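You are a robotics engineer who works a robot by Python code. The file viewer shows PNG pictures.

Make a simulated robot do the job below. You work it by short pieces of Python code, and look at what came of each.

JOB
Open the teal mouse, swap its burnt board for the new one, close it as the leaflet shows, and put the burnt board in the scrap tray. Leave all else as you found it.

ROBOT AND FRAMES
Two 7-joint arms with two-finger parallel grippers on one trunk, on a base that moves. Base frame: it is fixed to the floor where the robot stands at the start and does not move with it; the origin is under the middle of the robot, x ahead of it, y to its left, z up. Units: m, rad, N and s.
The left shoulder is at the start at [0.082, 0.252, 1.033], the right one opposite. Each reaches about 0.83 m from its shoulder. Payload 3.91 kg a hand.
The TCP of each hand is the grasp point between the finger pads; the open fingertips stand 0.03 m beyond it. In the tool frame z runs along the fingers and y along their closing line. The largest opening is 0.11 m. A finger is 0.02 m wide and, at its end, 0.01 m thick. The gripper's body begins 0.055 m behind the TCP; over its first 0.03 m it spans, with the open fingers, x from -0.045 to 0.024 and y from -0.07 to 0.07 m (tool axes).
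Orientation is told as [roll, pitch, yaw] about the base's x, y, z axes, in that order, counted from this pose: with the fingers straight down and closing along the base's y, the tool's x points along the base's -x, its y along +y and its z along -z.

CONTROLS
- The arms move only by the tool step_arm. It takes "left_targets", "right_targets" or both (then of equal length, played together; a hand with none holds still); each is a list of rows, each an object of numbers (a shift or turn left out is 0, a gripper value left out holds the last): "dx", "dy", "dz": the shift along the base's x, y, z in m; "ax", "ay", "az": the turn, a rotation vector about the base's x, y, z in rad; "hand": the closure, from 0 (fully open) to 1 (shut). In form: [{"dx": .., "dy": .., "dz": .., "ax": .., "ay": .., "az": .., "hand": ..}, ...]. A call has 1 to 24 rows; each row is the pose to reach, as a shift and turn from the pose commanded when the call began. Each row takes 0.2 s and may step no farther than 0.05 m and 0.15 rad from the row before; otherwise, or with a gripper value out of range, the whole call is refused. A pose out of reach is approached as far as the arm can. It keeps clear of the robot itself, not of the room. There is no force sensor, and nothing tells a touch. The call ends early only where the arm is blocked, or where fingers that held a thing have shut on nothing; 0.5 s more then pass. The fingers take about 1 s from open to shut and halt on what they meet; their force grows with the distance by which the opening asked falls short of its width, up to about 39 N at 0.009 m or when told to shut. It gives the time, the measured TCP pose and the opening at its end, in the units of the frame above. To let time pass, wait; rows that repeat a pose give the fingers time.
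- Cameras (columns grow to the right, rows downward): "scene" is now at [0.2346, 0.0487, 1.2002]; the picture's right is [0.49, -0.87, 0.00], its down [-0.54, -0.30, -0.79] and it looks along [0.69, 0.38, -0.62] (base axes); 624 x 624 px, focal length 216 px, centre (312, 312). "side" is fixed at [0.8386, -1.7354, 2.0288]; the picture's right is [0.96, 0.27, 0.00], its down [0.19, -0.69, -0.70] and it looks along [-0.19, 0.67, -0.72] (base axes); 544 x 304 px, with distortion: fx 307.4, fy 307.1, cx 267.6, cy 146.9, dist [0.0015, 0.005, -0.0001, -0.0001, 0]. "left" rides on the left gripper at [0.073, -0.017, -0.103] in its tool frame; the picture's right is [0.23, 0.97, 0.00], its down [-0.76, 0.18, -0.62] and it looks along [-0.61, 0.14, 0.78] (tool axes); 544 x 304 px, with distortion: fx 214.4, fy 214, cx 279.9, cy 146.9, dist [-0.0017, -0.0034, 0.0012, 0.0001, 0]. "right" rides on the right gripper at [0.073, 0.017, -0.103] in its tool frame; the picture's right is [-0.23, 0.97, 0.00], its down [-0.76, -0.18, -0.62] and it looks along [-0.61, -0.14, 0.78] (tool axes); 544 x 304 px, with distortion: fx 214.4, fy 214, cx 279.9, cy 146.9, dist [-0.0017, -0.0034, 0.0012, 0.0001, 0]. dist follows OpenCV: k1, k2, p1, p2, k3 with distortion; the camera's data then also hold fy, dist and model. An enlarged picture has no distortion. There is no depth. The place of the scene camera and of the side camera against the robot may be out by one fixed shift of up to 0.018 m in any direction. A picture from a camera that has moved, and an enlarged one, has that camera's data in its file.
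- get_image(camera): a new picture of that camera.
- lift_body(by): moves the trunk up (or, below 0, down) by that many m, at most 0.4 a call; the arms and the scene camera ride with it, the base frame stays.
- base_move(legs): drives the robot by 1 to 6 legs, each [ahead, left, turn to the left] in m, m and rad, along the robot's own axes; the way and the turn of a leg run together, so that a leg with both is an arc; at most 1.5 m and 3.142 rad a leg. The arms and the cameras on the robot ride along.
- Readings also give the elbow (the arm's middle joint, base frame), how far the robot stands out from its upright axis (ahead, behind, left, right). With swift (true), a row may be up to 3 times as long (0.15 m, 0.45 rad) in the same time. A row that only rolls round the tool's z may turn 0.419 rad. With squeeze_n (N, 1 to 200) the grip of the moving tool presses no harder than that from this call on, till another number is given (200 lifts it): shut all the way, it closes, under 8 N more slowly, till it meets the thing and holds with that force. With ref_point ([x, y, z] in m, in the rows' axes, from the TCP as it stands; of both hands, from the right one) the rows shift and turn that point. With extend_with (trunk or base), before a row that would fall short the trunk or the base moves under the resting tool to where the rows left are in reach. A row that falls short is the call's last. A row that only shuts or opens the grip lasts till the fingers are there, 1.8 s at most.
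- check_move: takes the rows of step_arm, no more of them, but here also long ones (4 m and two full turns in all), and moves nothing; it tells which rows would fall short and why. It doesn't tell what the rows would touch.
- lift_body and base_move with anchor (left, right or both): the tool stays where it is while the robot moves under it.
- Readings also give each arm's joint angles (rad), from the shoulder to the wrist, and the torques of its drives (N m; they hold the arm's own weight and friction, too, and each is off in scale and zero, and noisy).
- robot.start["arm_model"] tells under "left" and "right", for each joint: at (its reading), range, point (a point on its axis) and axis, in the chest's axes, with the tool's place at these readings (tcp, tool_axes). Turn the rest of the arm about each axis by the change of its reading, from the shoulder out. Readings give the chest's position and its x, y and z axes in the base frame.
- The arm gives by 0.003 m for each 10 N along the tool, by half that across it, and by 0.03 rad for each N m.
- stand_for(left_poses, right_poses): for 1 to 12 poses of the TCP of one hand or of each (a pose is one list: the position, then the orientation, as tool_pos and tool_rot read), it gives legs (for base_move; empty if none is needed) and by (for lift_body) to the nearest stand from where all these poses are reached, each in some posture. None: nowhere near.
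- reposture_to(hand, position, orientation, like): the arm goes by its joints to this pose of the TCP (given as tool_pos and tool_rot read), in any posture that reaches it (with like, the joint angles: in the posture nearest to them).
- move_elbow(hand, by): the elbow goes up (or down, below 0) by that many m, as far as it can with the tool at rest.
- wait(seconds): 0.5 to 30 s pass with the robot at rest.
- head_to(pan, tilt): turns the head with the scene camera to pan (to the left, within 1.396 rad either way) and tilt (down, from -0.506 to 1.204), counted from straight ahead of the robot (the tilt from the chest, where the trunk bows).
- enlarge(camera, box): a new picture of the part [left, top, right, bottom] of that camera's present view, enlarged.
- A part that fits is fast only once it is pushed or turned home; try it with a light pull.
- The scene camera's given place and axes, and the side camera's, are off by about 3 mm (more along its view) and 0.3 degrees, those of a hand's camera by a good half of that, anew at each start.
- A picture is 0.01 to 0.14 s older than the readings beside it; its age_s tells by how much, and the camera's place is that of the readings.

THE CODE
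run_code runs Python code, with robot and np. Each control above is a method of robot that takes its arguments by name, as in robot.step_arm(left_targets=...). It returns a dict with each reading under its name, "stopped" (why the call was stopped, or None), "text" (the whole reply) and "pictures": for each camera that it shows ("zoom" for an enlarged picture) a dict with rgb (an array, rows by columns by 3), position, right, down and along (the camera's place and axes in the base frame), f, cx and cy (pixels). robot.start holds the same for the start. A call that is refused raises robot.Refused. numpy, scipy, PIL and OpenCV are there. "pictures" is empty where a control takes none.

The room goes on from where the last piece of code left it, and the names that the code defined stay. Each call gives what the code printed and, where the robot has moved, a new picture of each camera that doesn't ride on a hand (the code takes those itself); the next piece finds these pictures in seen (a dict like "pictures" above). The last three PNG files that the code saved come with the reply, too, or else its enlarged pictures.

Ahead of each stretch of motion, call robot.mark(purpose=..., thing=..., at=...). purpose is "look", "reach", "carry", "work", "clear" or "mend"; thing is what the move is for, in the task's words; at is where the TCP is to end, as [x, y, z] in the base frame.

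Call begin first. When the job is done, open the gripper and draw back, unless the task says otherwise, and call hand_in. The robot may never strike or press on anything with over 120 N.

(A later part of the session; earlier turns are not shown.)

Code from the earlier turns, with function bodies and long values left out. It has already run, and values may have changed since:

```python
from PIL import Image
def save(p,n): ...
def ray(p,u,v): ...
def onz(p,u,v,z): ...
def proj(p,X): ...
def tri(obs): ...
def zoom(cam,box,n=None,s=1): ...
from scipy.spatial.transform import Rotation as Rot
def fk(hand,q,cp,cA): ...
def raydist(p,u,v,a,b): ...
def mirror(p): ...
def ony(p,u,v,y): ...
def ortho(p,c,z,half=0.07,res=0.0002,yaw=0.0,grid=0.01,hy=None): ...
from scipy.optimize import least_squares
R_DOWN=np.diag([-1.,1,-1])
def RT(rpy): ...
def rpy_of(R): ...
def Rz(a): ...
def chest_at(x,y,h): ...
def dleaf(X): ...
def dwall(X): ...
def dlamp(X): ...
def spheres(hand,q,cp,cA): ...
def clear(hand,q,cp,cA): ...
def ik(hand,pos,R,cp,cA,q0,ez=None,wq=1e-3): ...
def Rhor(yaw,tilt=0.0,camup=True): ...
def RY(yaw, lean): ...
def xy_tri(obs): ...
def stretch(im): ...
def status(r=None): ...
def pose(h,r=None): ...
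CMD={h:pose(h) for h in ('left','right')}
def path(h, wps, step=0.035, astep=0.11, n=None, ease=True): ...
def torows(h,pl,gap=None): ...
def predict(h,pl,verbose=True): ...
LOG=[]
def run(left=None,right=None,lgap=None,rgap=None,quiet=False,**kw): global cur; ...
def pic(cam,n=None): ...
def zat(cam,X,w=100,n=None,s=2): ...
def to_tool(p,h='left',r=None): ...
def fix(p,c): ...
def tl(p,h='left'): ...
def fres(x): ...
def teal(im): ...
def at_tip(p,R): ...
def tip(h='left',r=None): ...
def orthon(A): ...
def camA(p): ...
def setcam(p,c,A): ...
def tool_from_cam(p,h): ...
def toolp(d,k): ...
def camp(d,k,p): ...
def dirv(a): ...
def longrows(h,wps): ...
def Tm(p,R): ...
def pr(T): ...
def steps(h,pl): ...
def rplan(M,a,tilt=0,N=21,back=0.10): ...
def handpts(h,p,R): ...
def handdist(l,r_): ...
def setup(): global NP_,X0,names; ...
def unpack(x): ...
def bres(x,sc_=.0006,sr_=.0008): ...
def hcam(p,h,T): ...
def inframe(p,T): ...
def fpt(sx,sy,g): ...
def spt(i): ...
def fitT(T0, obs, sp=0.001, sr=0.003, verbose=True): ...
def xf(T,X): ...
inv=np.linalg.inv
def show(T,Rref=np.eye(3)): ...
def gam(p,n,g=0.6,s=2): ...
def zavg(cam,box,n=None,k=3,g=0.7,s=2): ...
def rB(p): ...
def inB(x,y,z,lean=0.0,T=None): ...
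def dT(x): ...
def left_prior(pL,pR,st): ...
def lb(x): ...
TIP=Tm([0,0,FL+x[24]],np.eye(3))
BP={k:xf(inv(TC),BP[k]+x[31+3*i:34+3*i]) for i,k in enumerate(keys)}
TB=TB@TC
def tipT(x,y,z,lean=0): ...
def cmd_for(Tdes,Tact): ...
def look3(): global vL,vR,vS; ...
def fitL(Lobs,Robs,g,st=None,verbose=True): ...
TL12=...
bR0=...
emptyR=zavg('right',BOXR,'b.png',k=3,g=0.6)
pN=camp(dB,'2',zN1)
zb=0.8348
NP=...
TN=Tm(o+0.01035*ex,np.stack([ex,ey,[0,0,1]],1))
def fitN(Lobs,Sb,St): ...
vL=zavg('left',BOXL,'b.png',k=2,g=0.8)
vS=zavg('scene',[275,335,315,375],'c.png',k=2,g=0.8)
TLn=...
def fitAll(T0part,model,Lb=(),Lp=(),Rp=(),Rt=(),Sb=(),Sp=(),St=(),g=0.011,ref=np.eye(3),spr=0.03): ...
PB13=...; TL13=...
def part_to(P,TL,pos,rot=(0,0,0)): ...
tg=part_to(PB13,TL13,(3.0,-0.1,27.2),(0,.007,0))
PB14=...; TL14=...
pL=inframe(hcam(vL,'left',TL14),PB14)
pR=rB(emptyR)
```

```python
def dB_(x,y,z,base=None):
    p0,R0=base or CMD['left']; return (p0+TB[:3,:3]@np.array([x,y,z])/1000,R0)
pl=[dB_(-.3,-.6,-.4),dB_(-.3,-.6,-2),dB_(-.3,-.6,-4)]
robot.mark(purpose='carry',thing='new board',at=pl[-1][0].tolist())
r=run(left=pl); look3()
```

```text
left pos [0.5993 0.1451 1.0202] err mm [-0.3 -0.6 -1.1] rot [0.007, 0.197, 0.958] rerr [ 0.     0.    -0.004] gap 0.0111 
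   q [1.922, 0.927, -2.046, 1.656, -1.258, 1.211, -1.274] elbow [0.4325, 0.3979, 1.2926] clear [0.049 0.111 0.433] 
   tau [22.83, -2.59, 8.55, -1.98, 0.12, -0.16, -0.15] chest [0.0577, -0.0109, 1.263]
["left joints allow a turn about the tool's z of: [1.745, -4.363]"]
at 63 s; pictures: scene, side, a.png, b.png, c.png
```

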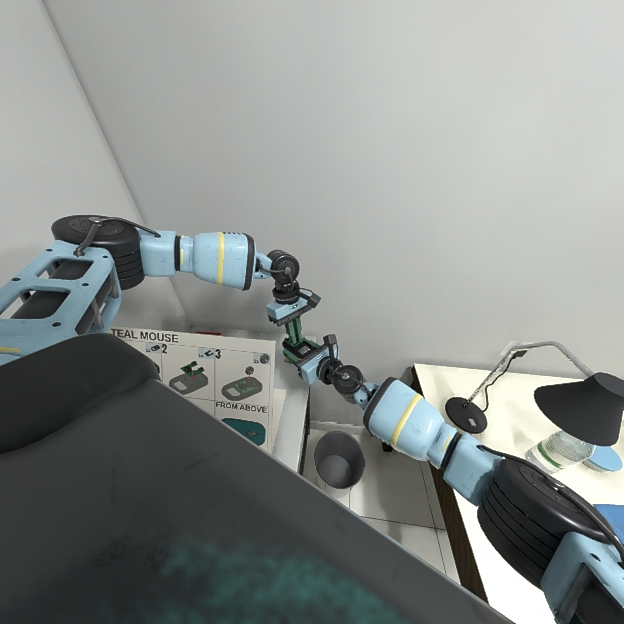

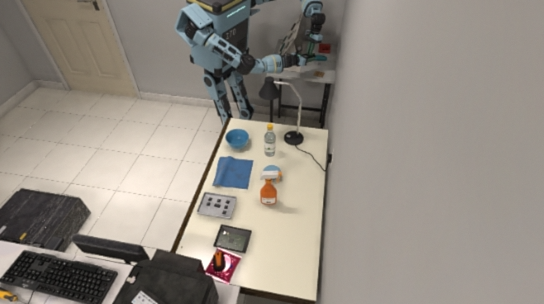

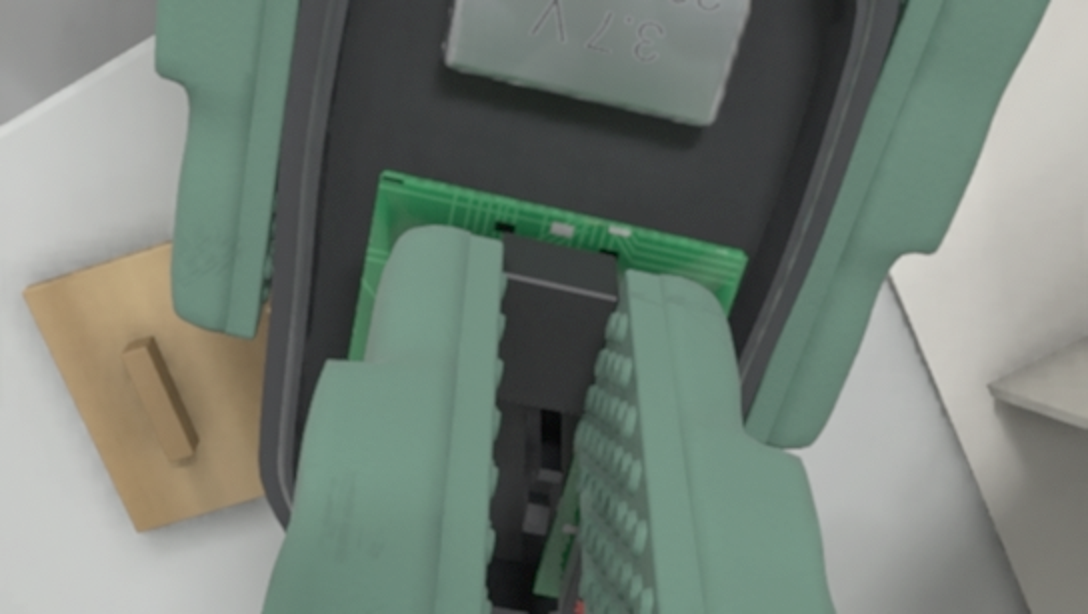

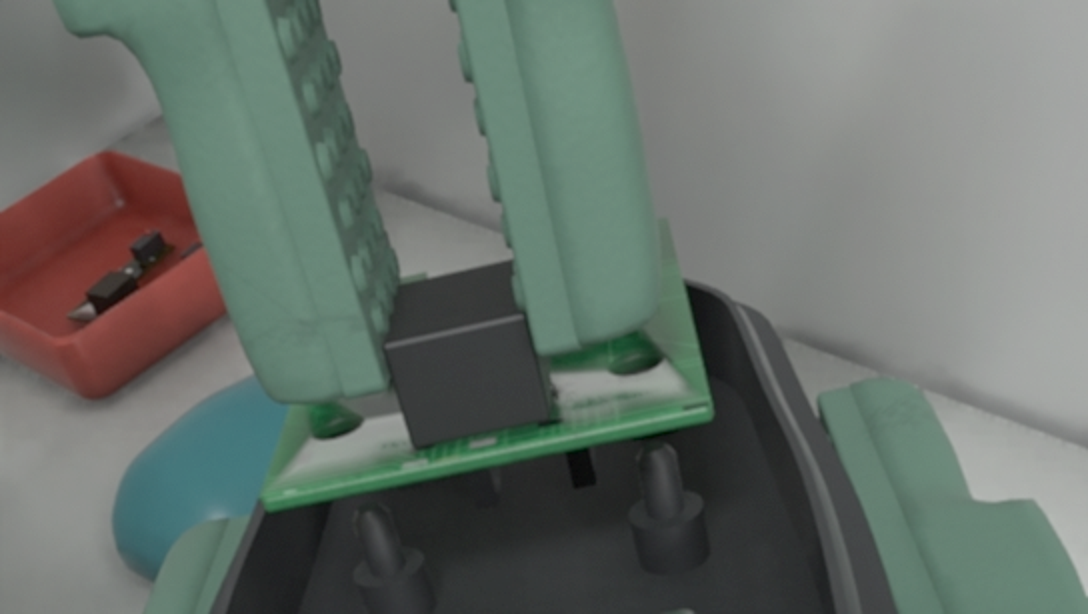

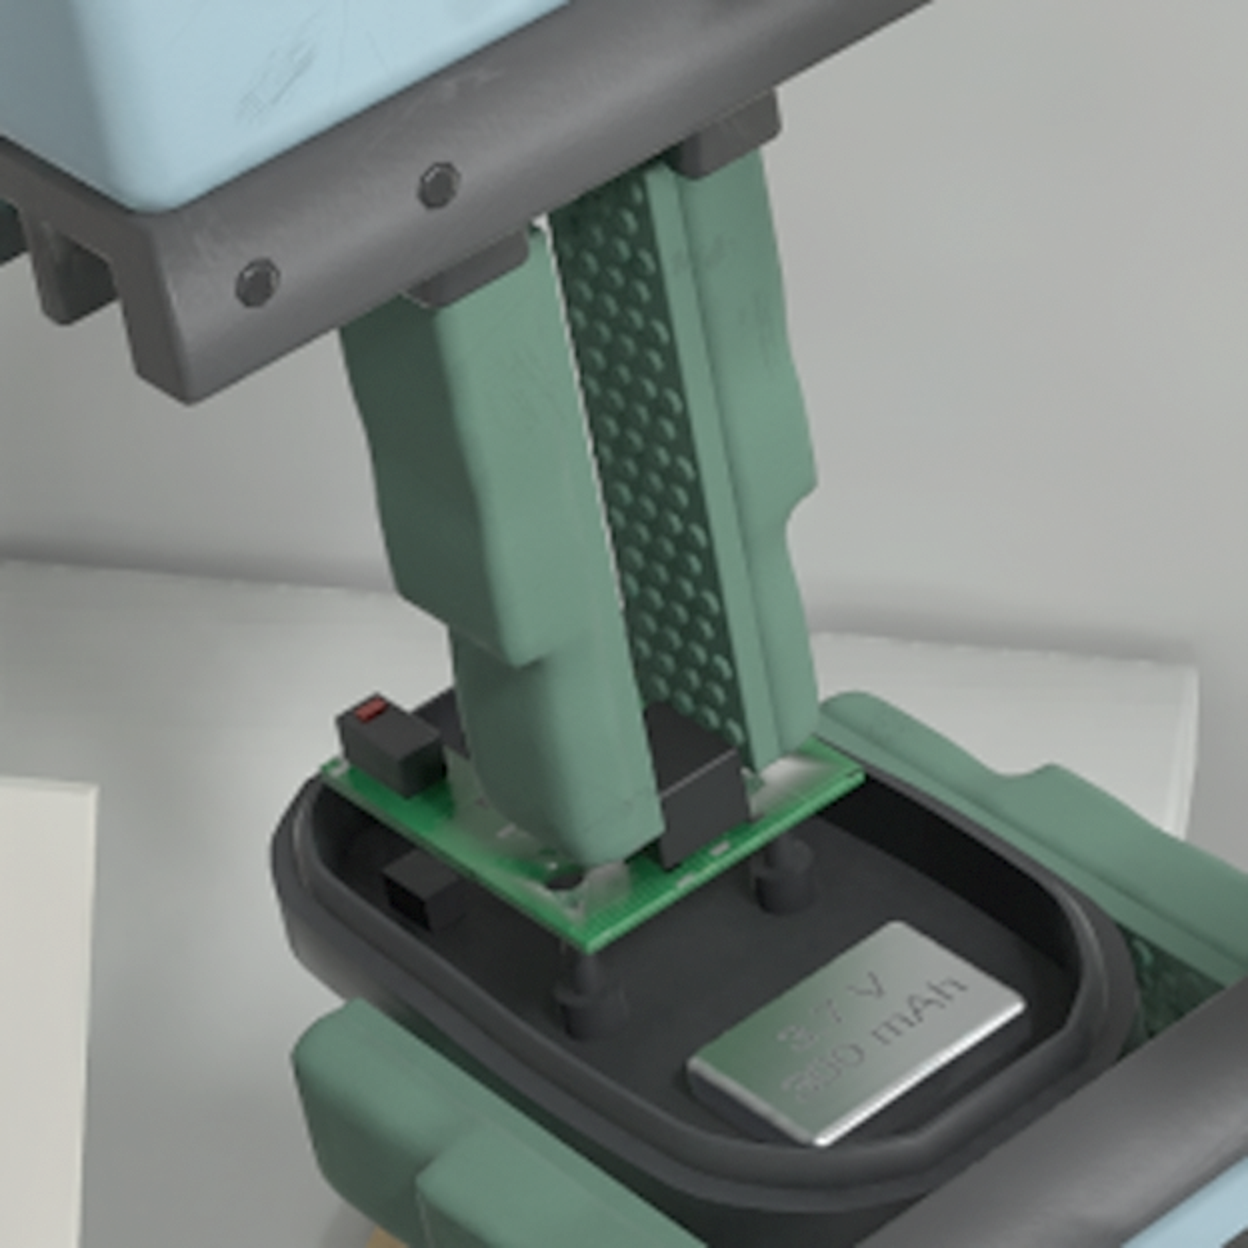

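```python
LPB=[('rl',748,253),('rr',383,170),('crl',619,297)]
TL15,PB15=fitAll(inv(TL13)@PB13,NP,Lb=[('bat fl',715,127),('bat fr',446,67),('rf R',254,339),('fork Lf',533,533)],Lp=LPB,
 Rp=[('rl',260,501),('rr',713,405),('crl',383,346),('fr',668,220),('crlb',415,450),('crrb',553,419)],Rt=[((1,1),385,390),((1,-1),539,357)],
 Sb=[('bat rl',819,1144),('bat rr',1023,1005),('rf L',358,998)],Sp=[('rl',588,943),('rr',865,766),('redL',372,709),('fl',320,770),('crr',734,749)],St=[(2,257,283),(1,438,186),((1,-1),756,772),((1,1),663,833)],spr=0.005)
tg=part_to(PB15,TL15,(3.15,-0.05,15.8),(0,.005,0)); tg=(tg[0],tg[1])
robot.mark(purpose='carry',thing='new board',at=tg[0].tolist())
r=run(left=path('left',[tg],n=2)); BOXR=[205,62,345,140]; look3()
```

```text
[-1.1 -1.2  0.   0.6 -1.2 -0.6  0.5 -0.5 -1.1 -0.1 -0.4  0.2 -0.9 -0.6
 -0.4  1.2 -0.5  1.7  0.4 -0.3  0.8 -1.3 -0.9 -0.8  0.1  0.3 -1.2  0.
 -0.1  0.3 -1.2  1.5 -0.4  1.2  0.1  1.   0.3  0.2  1.5 -0.4  3.1 -1.2
  0.5  0.1  1.9 -0.6 -0.3  0.4 -0.4  0.  -0.   0.  -1.1 -0.7  0.4 -0.7
 -0.1 -0.2  0.  -0.7 -0.4 -0.2 -0.8  0.   0.1 -0.1 -0.3  0.5  0.2]
tip pos mm [ 3.13  0.18 27.93] rot mrad [ 1.  -4.4  1.7]
part pos mm [ 2.03  0.17 21.7 ] rot mrad [-1.8  5.8 -1.2]
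left pos [0.6004 0.146  1.0151] err mm [ 0.6  0.6 -0.2] rot [0.008, 0.197, 0.959] rerr [-0.001 -0.    -0.004] gap 0.0111 
   q [1.909, 0.923, -2.046, 1.649, -1.264, 1.201, -1.279] elbow [0.4358, 0.3996, 1.2926] clear [0.049 0.11  0.432] 
   tau [22.77, -2.62, 8.76, -2.07, 0.17, -0.12, -0.22] chest [0.0577, -0.0109, 1.2631]
["left joints allow a turn about the tool's z of: [1.745, -4.363]"]
at 64 s; pictures: scene, side, a.png, b.png, c.png
```

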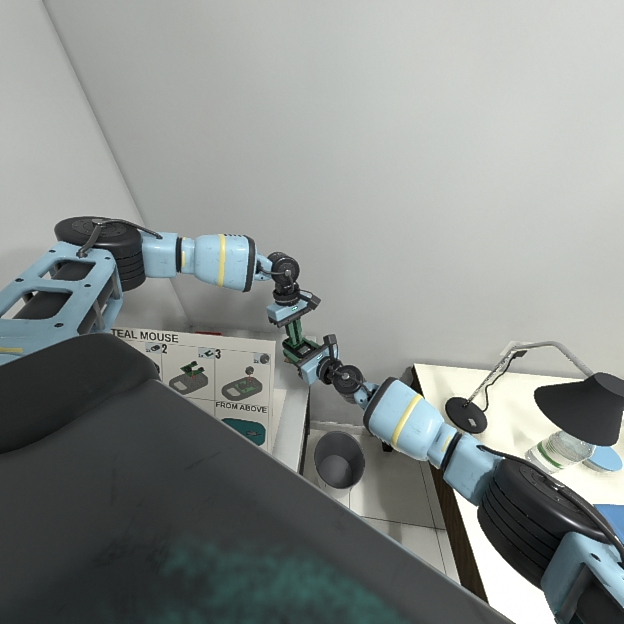

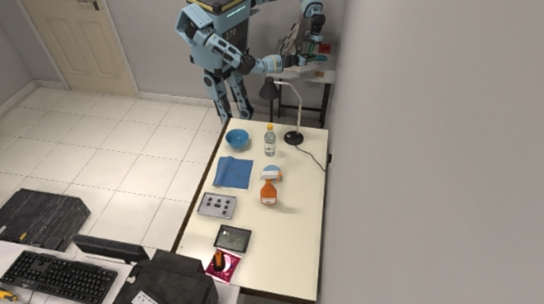

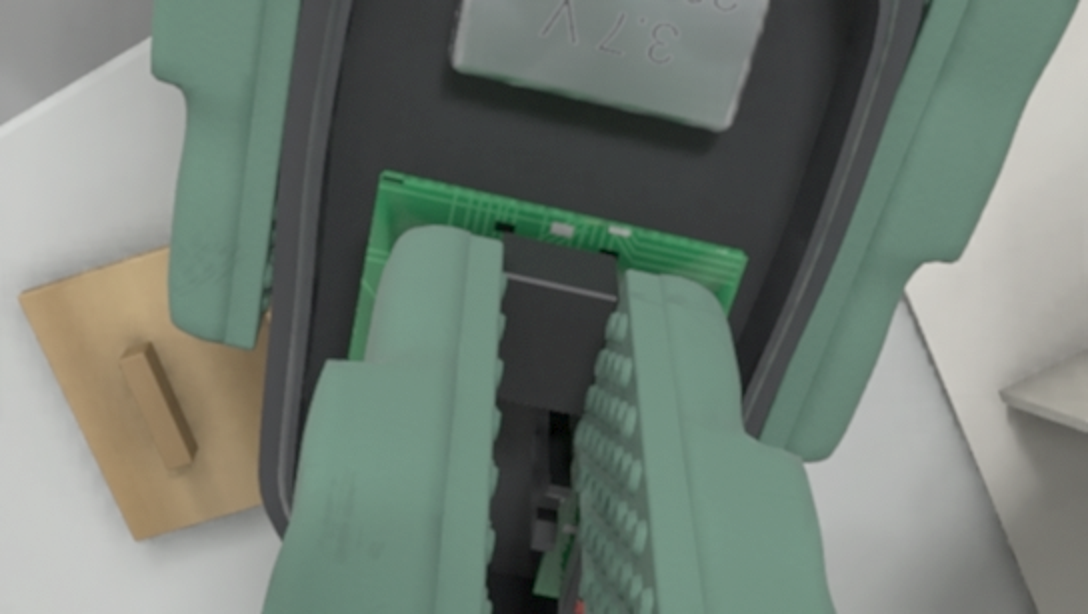

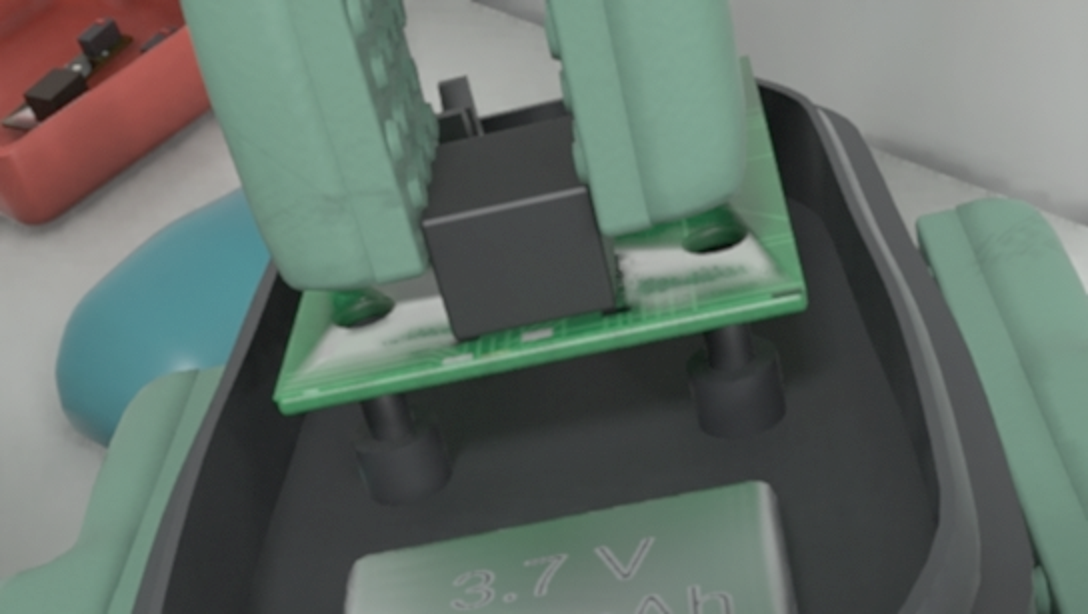

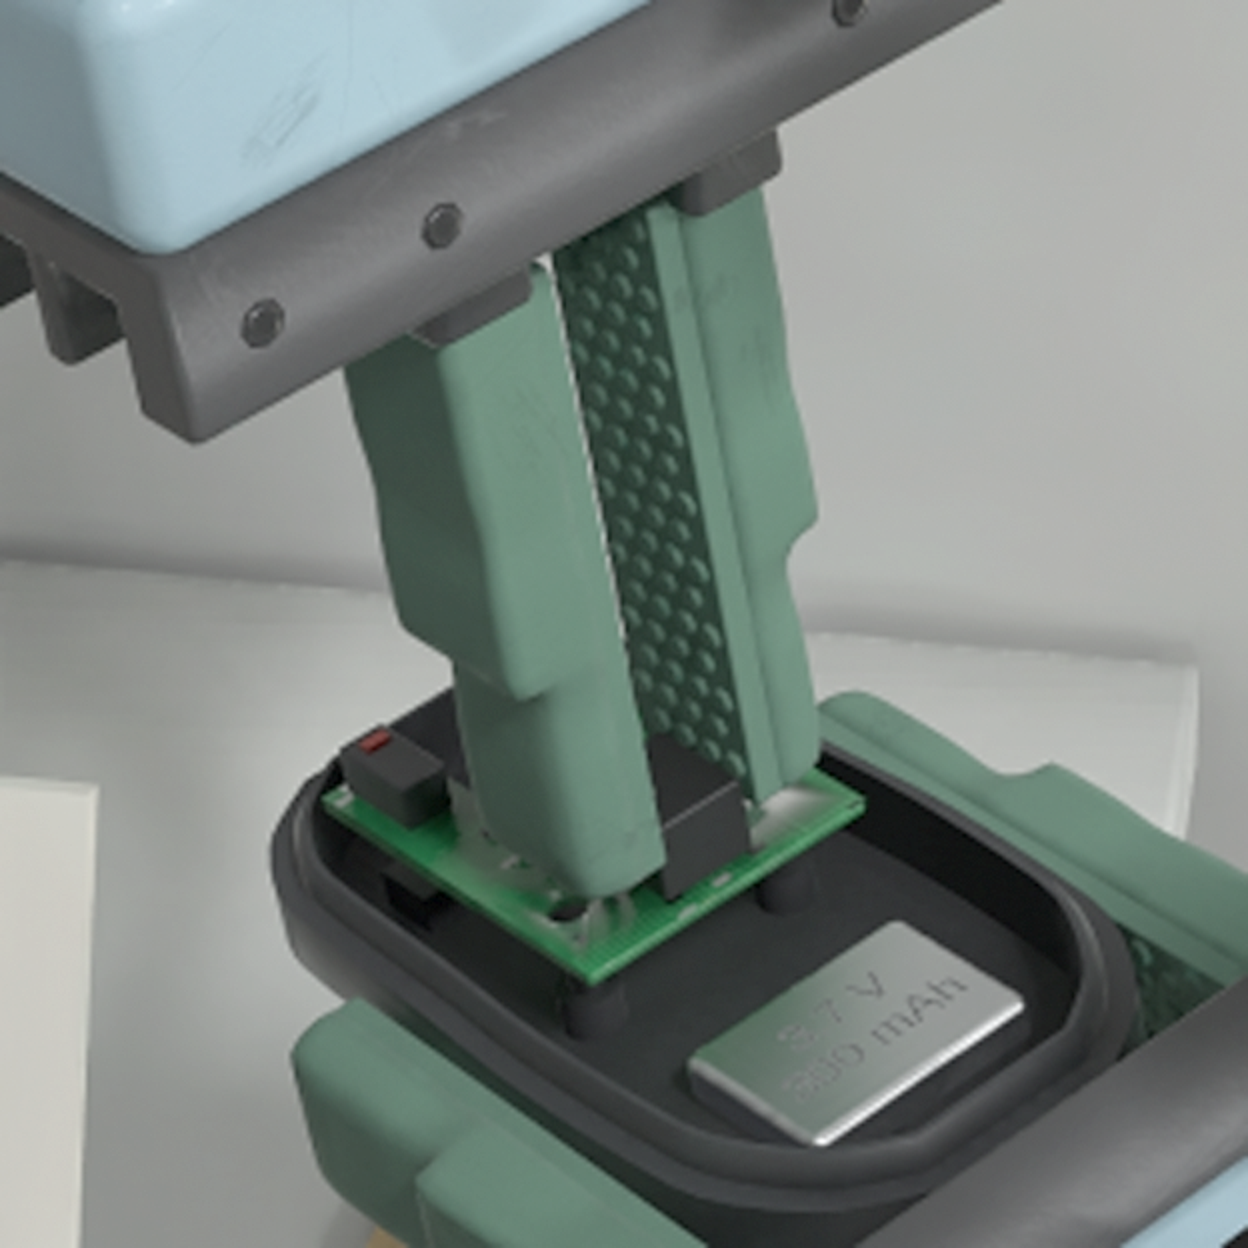

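```python
TL16,PB16=fitAll(inv(TL13)@PB13,NP,Lb=[('bat fl',729,132),('bat fr',453,70),('rf R',253,350),('fork Lf',542,551)],Lp=LPB,
 Rp=[('rl',274,401),('rr',806,294),('crl',421,222),('fr',748,57),('crlb',457,342),('crrb',616,309)],Rt=[((1,1),424,271),((1,-1),602,237)],
 Sb=[('bat rl',818,1144),('bat rr',1023,1005),('rf L',358,998)],Sp=[('rl',591,974),('rr',866,797),('redL',376,741),('fl',324,801),('crr',736,780)],St=[(2,262,322),(1,442,225),((1,-1),758,803),((1,1),665,864)],spr=0.005)
```

```text
[-0.4 -1.3 -0.5  0.7 -0.9 -0.5  0.3 -0.9 -0.8 -0.1 -0.6  0.2 -1.1 -0.7
 -0.4  1.1 -0.4  1.6  0.4 -0.4  1.  -1.  -0.8 -1.7 -0.4  1.  -1.   0.9
 -0.7  0.4 -0.2  0.4 -0.5  1.2  0.   1.4  0.3 -0.5  1.6 -0.7  3.  -0.6
 -0.7  1.4  2.6 -1.6 -0.1  0.3 -0.4 -0.  -0.2  0.2 -0.9 -0.6  0.5 -1.
  0.7 -0.2 -0.  -0.6 -0.5 -0.2 -0.8  0.   0.1 -0.1 -0.   0.2  0.4]
tip pos mm [ 4.84 -0.43 22.56] rot mrad [ 1.6 -3.4  1.3]
part pos mm [ 3.76 -0.43 16.26] rot mrad [ 0.3  5.3 -0.9]
at 64 s; pictures: none, as the robot has not moved
```

```python
pl=[dB_(-.4,.25,-1.5),dB_(-.4,.25,-3.2),dB_(-.4,.25,-5.5),dB_(-.4,.25,-7.5),dB_(-.4,.25,-8.5)]
robot.mark(purpose='carry',thing='new board',at=pl[-1][0].tolist())
r=run(left=pl); print(r['right_joint torques'],r['right_tool_pos'],LOG[-2]['right_joint torques'],LOG[-2]['right_tool_pos']); look3()
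```

```text
left pos [0.5995 0.1443 1.0058] err mm [ 1.2  0.5 -1.2] rot [0.008, 0.197, 0.959] rerr [-0.001 -0.    -0.004] gap 0.0111 
   q [1.895, 0.92, -2.047, 1.649, -1.271, 1.185, -1.276] elbow [0.4356, 0.4001, 1.2895] clear [0.048 0.111 0.431] 
   tau [21.33, -1.6, 7.81, -2.24, -0.18, -0.13, -0.17] chest [0.0577, -0.0109, 1.2631]
["left joints allow a turn about the tool's z of: [1.745, -4.363]"]
[15.64, -8.16, 6.08, 9.21, -0.05, -0.4, 0.13] [0.5857, 0.1263, 0.9618] [14.64, -8.5, 5.64, 8.9, -0.03, -0.35, 0.12] [0.5855, 0.1259, 0.9621]
at 65 s; pictures: scene, side, a.png, b.png, c.png
```

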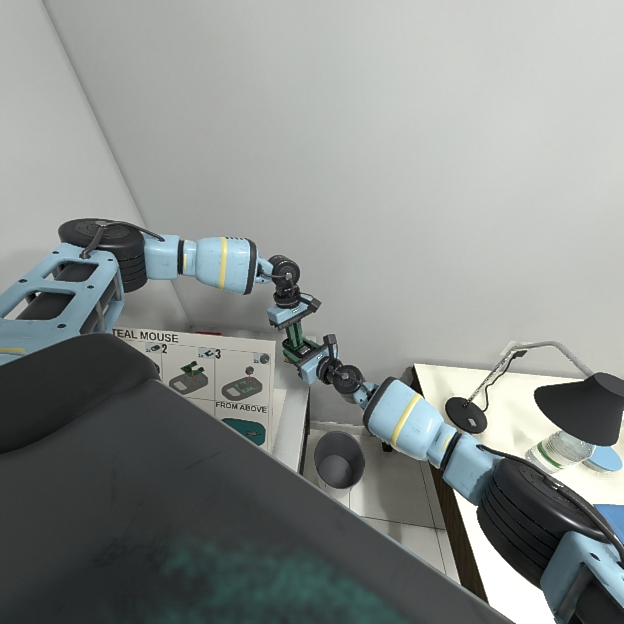

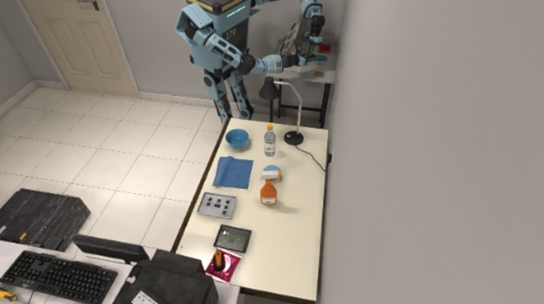

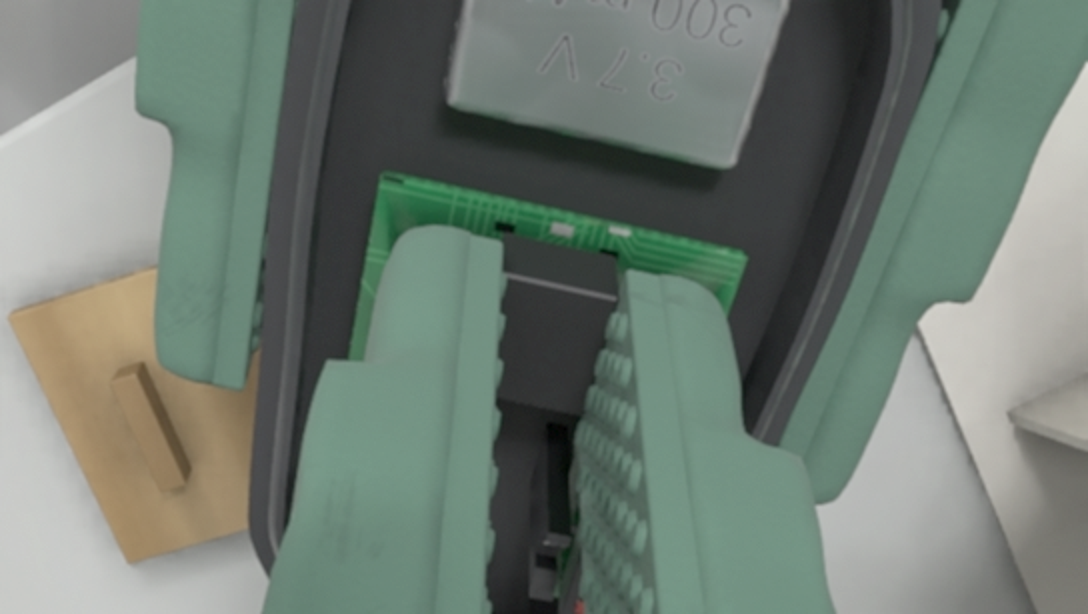

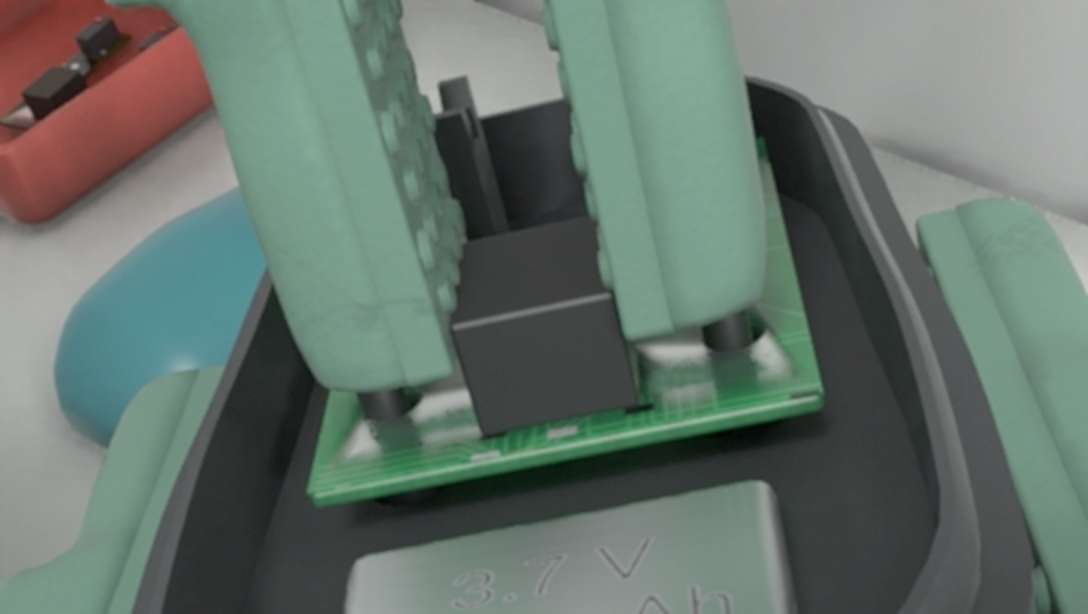

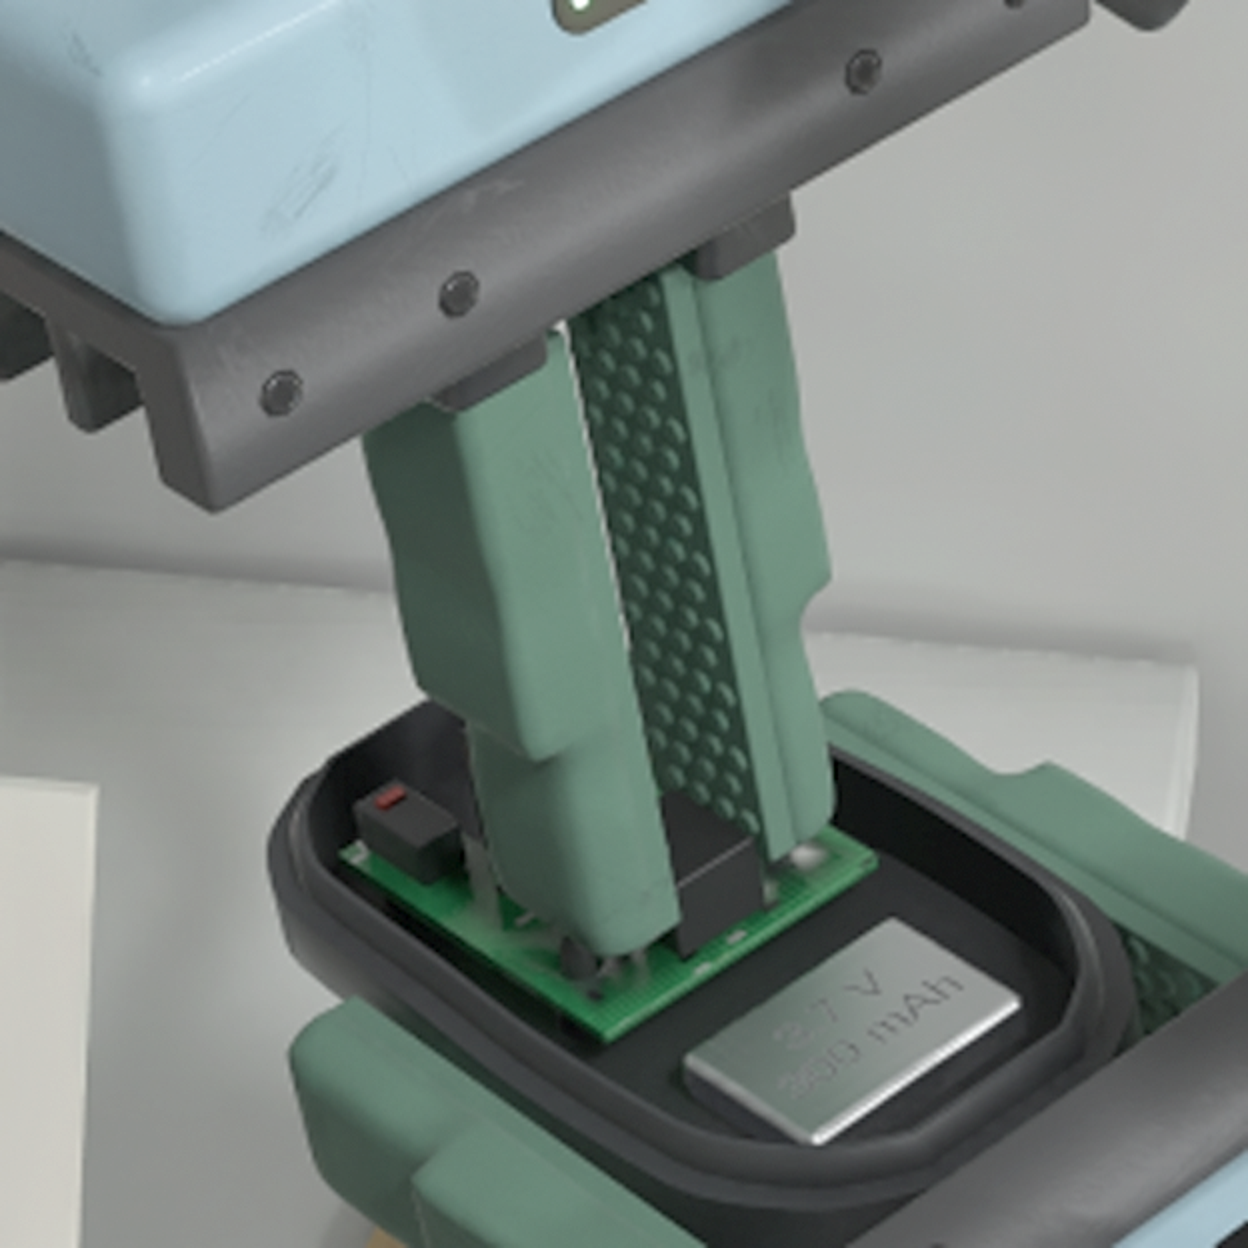

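```python
TL17,PB17=fitAll(inv(TL13)@PB13,NP,Lb=[('bat fl',735,169),('bat fr',447,106),('rf R',244,390),('fork Lf',539,598)],Lp=LPB,
 Rp=[('rl',306,491),('rr',822,393),('crl',452,325),('fr',764,137),('crlb',485,439),('crrb',639,407)],Rt=[((1,1),453,375),((1,-1),627,342)],
 Sb=[('bat rl',815,1142),('bat rr',1019,1003),('rf L',355,997)],Sp=[('rl',604,1035),('rr',878,857),('redL',390,799),('fl',340,857),('crr',750,837)],St=[(2,281,391),(1,459,294),((1,-1),771,860),((1,1),679,922)],spr=0.005)
def force(h,r1,r0):
    tcp,R,P,Ax=fk(h,r1[h+'_joint angles'],r1['chest position'],r1['chest axes'])
    c=tcp+(R[:,2]*0.035 if h=='left' else R[:,2]*0.012+R[:,0]*0.012); J=np.cross(Ax,c-P)
    t0=np.mean([a[h+'_joint torques'] for a in r0],0); w=1/np.array([.45,.45,.25,.25,.06,.06,.04])
    F=np.linalg.lstsq(J*w[:,None],-(np.array(r1[h+'_joint torques'])-t0)*w,rcond=None)[0]
    return (TB[:3,:3].T@F).round(1)
FREE=LOG[-4:-1]
print('on left',force('left',LOG[-1],FREE),'on right',force('right',LOG[-1],FREE))
a=bR0['rgb']; b=vR['rgb']; Image.fromarray((255*(np.vstack([a[130:290,110:450],b[130:290,110:450]])/255.)**.55).astype(np.uint8)).resize((1020,960),Image.BICUBIC).save('a.png')
```

```text
[-0.6 -1.4  0.2  0.3 -2.1 -0.4  1.3 -0.2 -1.1  0.6 -0.3  0.8 -1.4 -0.6
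 -0.4  1.4 -0.4  1.6  0.5 -0.2  1.7  1.1 -0.3 -0.5 -1.2  1.2 -1.5  2.
 -1.1 -0.9 -0.5 -0.1  0.1 -0.4  0.3 -0.2  0.8 -1.4  1.  -0.9  2.5  0.2
 -0.3 -0.   2.  -1.9 -0.2  0.8 -0.2  0.1 -0.1  1.1 -1.  -0.1  0.5 -0.4
  0.1 -0.6  0.1 -0.2 -0.7 -0.5 -0.9  0.   0.1 -0.1 -0.3  0.1 -0.1]
tip pos mm [ 3.99 -0.52 14.97] rot mrad [ 2.2 -3.4  1.9]
part pos mm [ 2.91 -0.52  8.75] rot mrad [-0.7  4.8 -2.6]
on left [-1.6  0.5  2.8] on right [ 1.9 -0.3 -1.4]
at 65 s; pictures: a.png
```

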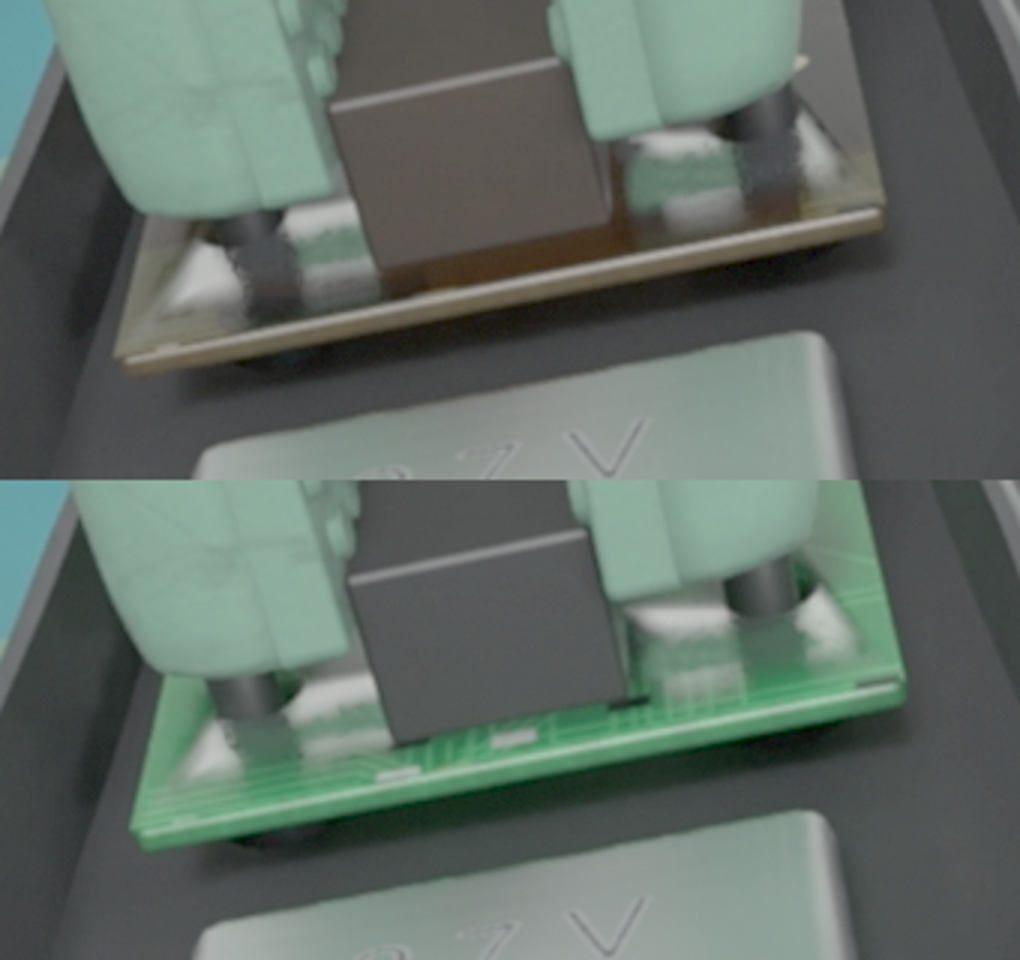

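```python
C17=CMD['left']
pl=[dB_(-.5,.3,-1.2),dB_(-.6,.4,-2.4),dB_(-.6,.4,-3.4)]
robot.mark(purpose='work',thing='new board',at=pl[-1][0].tolist())
r=run(left=pl); print('on left',force('left',LOG[-1],FREE),'on right',force('right',LOG[-1],FREE)); vR17=vR; look3()
```

```text
left pos [0.5988 0.1415 1.0046] err mm [ 1.5 -1.5  0.8] rot [0.001, 0.194, 0.958] rerr [-0.002 -0.008 -0.004] gap 0.0111 
   q [1.892, 0.92, -2.047, 1.655, -1.278, 1.178, -1.271] elbow [0.4361, 0.3987, 1.2888] clear [0.046 0.113 0.43 ] 
   tau [18.36, -2.4, 6.52, -1.69, 0.11, 0.04, -0.25] chest [0.0576, -0.0109, 1.2631]
["left joints allow a turn about the tool's z of: [1.745, -4.363]"]
on left [-0.6 -0.5  7.4] on right [-3.9  1.2 -5.7]
at 66 s; pictures: scene, side, a.png, b.png, c.png
```

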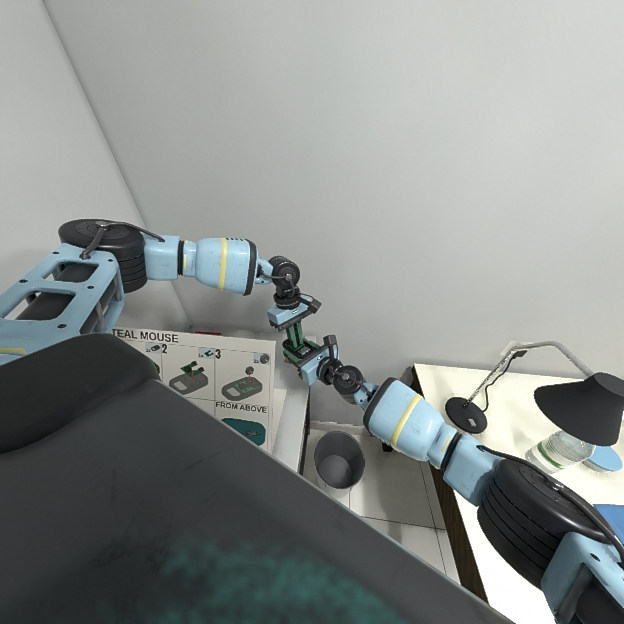

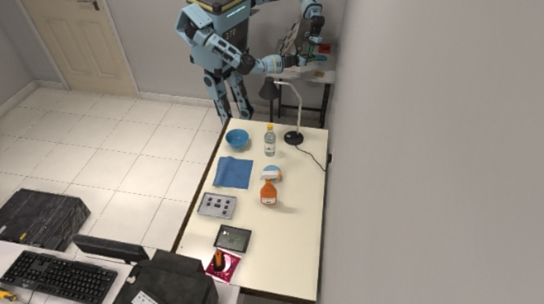

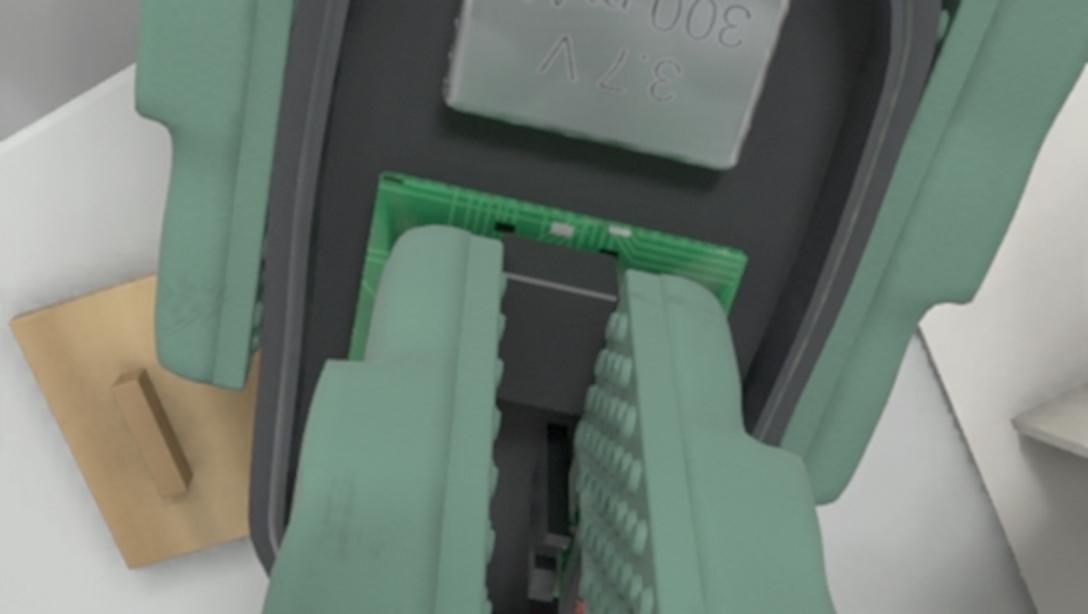

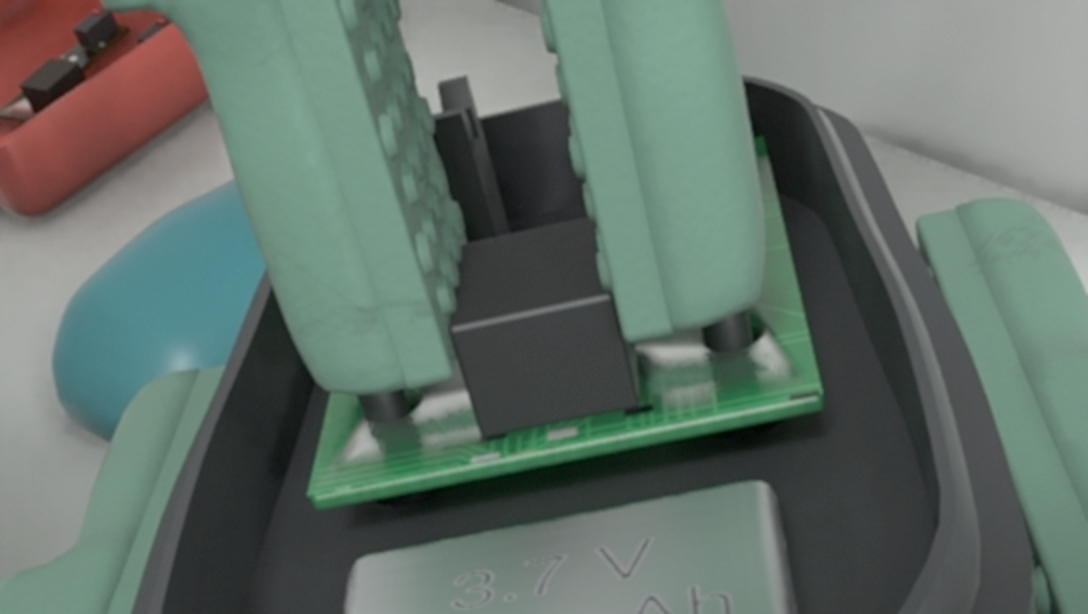

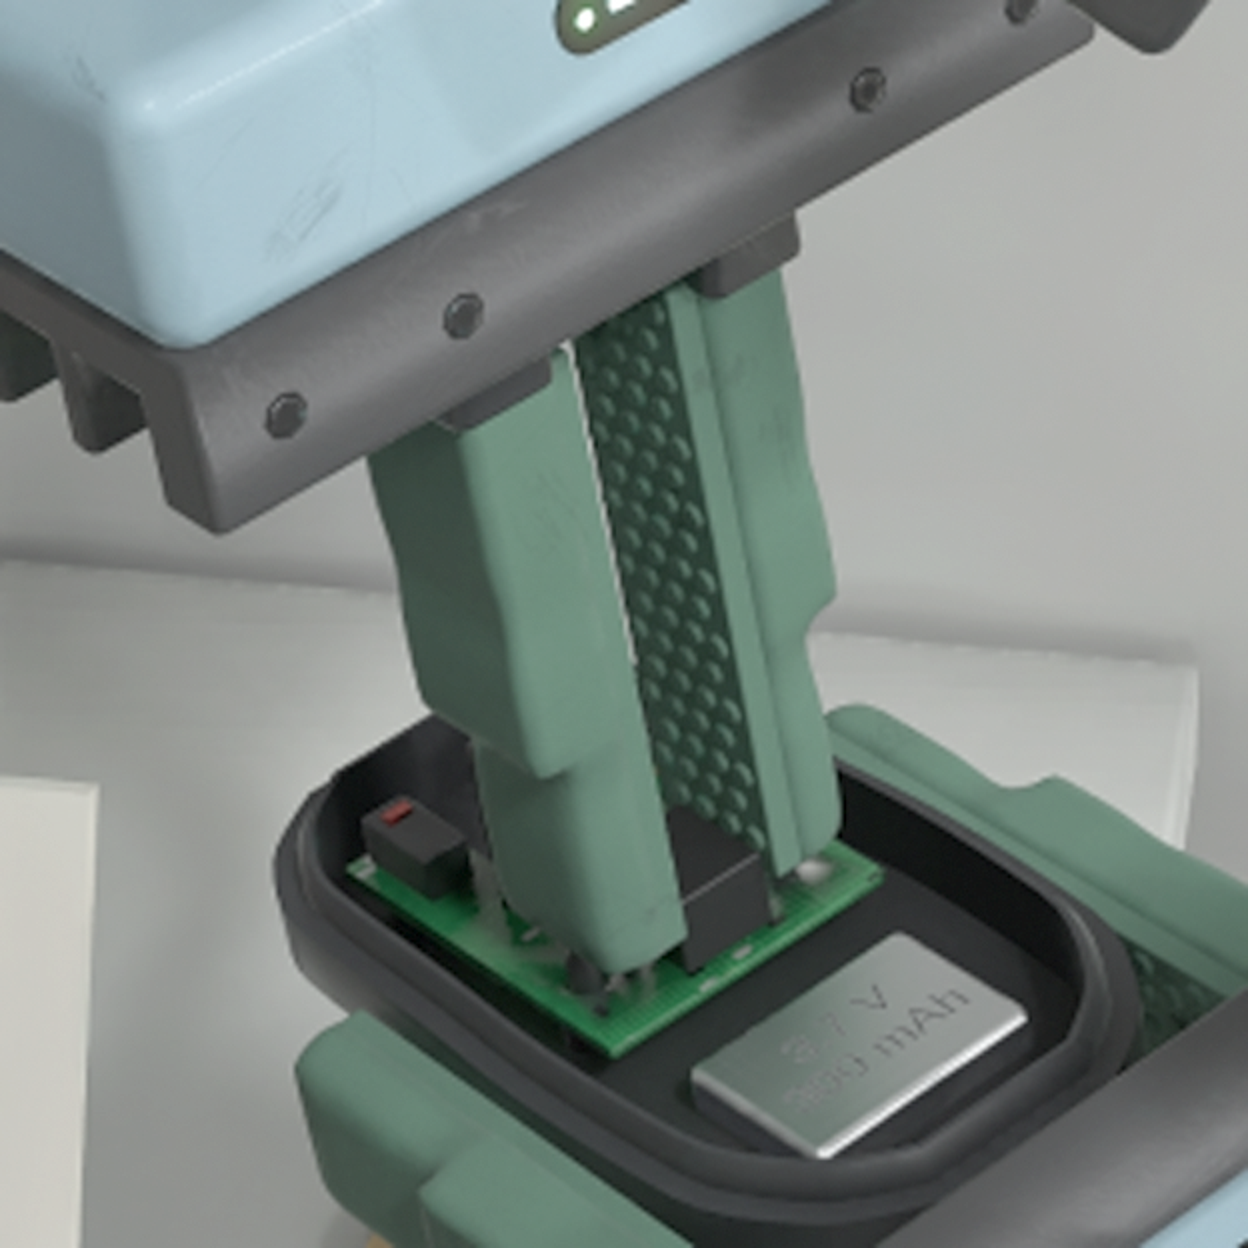

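```python
print('old'); _=fitAll(inv(TL12)@Tm([.0032,.0005,.0083],np.eye(3)),NP,Lb=[('bat fl',723,174),('bat fr',437,112),('rf R',235,397)],Lp=[('rl',744,260),('rr',381,180),('crl',618,307)],
 Rp=[('rl',297,496),('rr',808,397),('crl',439,333),('crlb',472,442),('crrb',627,409)],Rt=[((1,1),388,399),((1,-1),670,342)],
 Sb=[('bat rl',824,1146),('bat rr',1029,1008),('rf L',364,1002)],Sp=[('rl',607,1044),('rr',880,866),('redL',392,808)],St=[(2,282,407),(1,460,309),((1,-1),808,856),((1,1),657,955)],g=.019)
print('new'); _=fitAll(inv(TL13)@PB13,NP,Lb=[('bat fl',735,169),('bat fr',447,106),('rf R',244,390)],Lp=LPB,
 Rp=[('rl',306,493),('rr',822,394),('crl',452,328),('crlb',485,441),('crrb',639,409)],Rt=[((1,1),453,377),((1,-1),626,343)],
 Sb=[('bat rl',821,1157),('bat rr',1026,1017),('rf L',362,1011)],Sp=[('rl',610,1050),('rr',884,872),('redL',396,813)],St=[(2,286,414),(1,463,316),((1,-1),777,875),((1,1),685,937)],g=.0111)
```

```text
old
[ 0.  -1.1 -0.7  0.6 -1.7 -0.8 -0.1  0.4  0.1 -0.1 -1.  -1.6  0.9  1.4
 -0.2  1.4 -0.5 -1.3  0.4  0.7  0.3 -0.2 -0.4 -0.8 -0.2  0.  -0.5  1.4
  0.2 -0.3  0.7 -0.4  0.4 -0.1 -0.9 -0.4  2.6 -1.5  0.2  1.4  0.8  0.6
 -0.2  0.2 -1.1 -0.4 -0.2  0.1  0.1 -1.1  2.1  0.9  0.6 -0.2 -1.  -0.1
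  0.1 -0.1 -0.   0.5  0.1]
tip pos mm [ 3.31  0.4  14.57] rot mrad [-2.6 -2.7 -3.3]
part pos mm [3.05 0.46 8.43] rot mrad [ 1.7 11.8  2.1]
new
[-0.6 -1.4 -0.1  0.4 -1.7 -0.5 -0.3 -0.1 -0.2  0.6 -1.4 -1.1  0.2  0.8
 -0.3  1.4 -0.  -0.4  1.4  0.6 -0.3  0.8 -0.7  0.3 -1.2 -0.9 -0.5  0.3
  1.1 -0.9  0.7 -0.2  0.8  0.1 -0.7  0.2  2.7 -1.6 -0.4  0.9  0.3 -0.1
  0.5  0.5 -0.9 -0.  -0.6 -0.4 -0.1 -0.7  0.3  0.   0.3 -0.6  0.3 -0.1
  0.1 -0.1  0.4  0.4  0.3]
tip pos mm [ 4.03 -0.48 14.84] rot mrad [-3.4 -7.3 -1.2]
part pos mm [ 2.88 -0.43  8.52] rot mrad [ 6.9 12.   2.9]
at 66 s; pictures: none, as the robot has not moved
```

```python
C18=CMD['left']
pl=[dB_(0,0,2.8),dB_(0,0,4.4),dB_(0,0,5.4)]
robot.mark(purpose='work',thing='new board',at=pl[-1][0].tolist())
r=run(left=pl); print('on left',force('left',LOG[-1],FREE),'on right',force('right',LOG[-1],FREE)); vR18=vR
vR=zavg('right',BOXR,'b.png',k=2)
```

```text
left pos [0.5977 0.1434 1.0087] err mm [-0.2 -0.5 -0.4] rot [0.005, 0.195, 0.957] rerr [-0.001 -0.004 -0.005] gap 0.0111 
   q [1.897, 0.923, -2.046, 1.658, -1.274, 1.189, -1.271] elbow [0.4342, 0.4009, 1.2869] clear [0.046 0.114 0.431] 
   tau [23.02, -1.41, 8.56, -2.16, 0.26, 0.06, -0.25] chest [0.0577, -0.0109, 1.2631]
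["left joints allow a turn about the tool's z of: [1.745, -4.363]"]
on left [-0.  -0.9 -1. ] on right [-4.1  1.9  1.9]
at 67 s; pictures: scene, side, b.png
```

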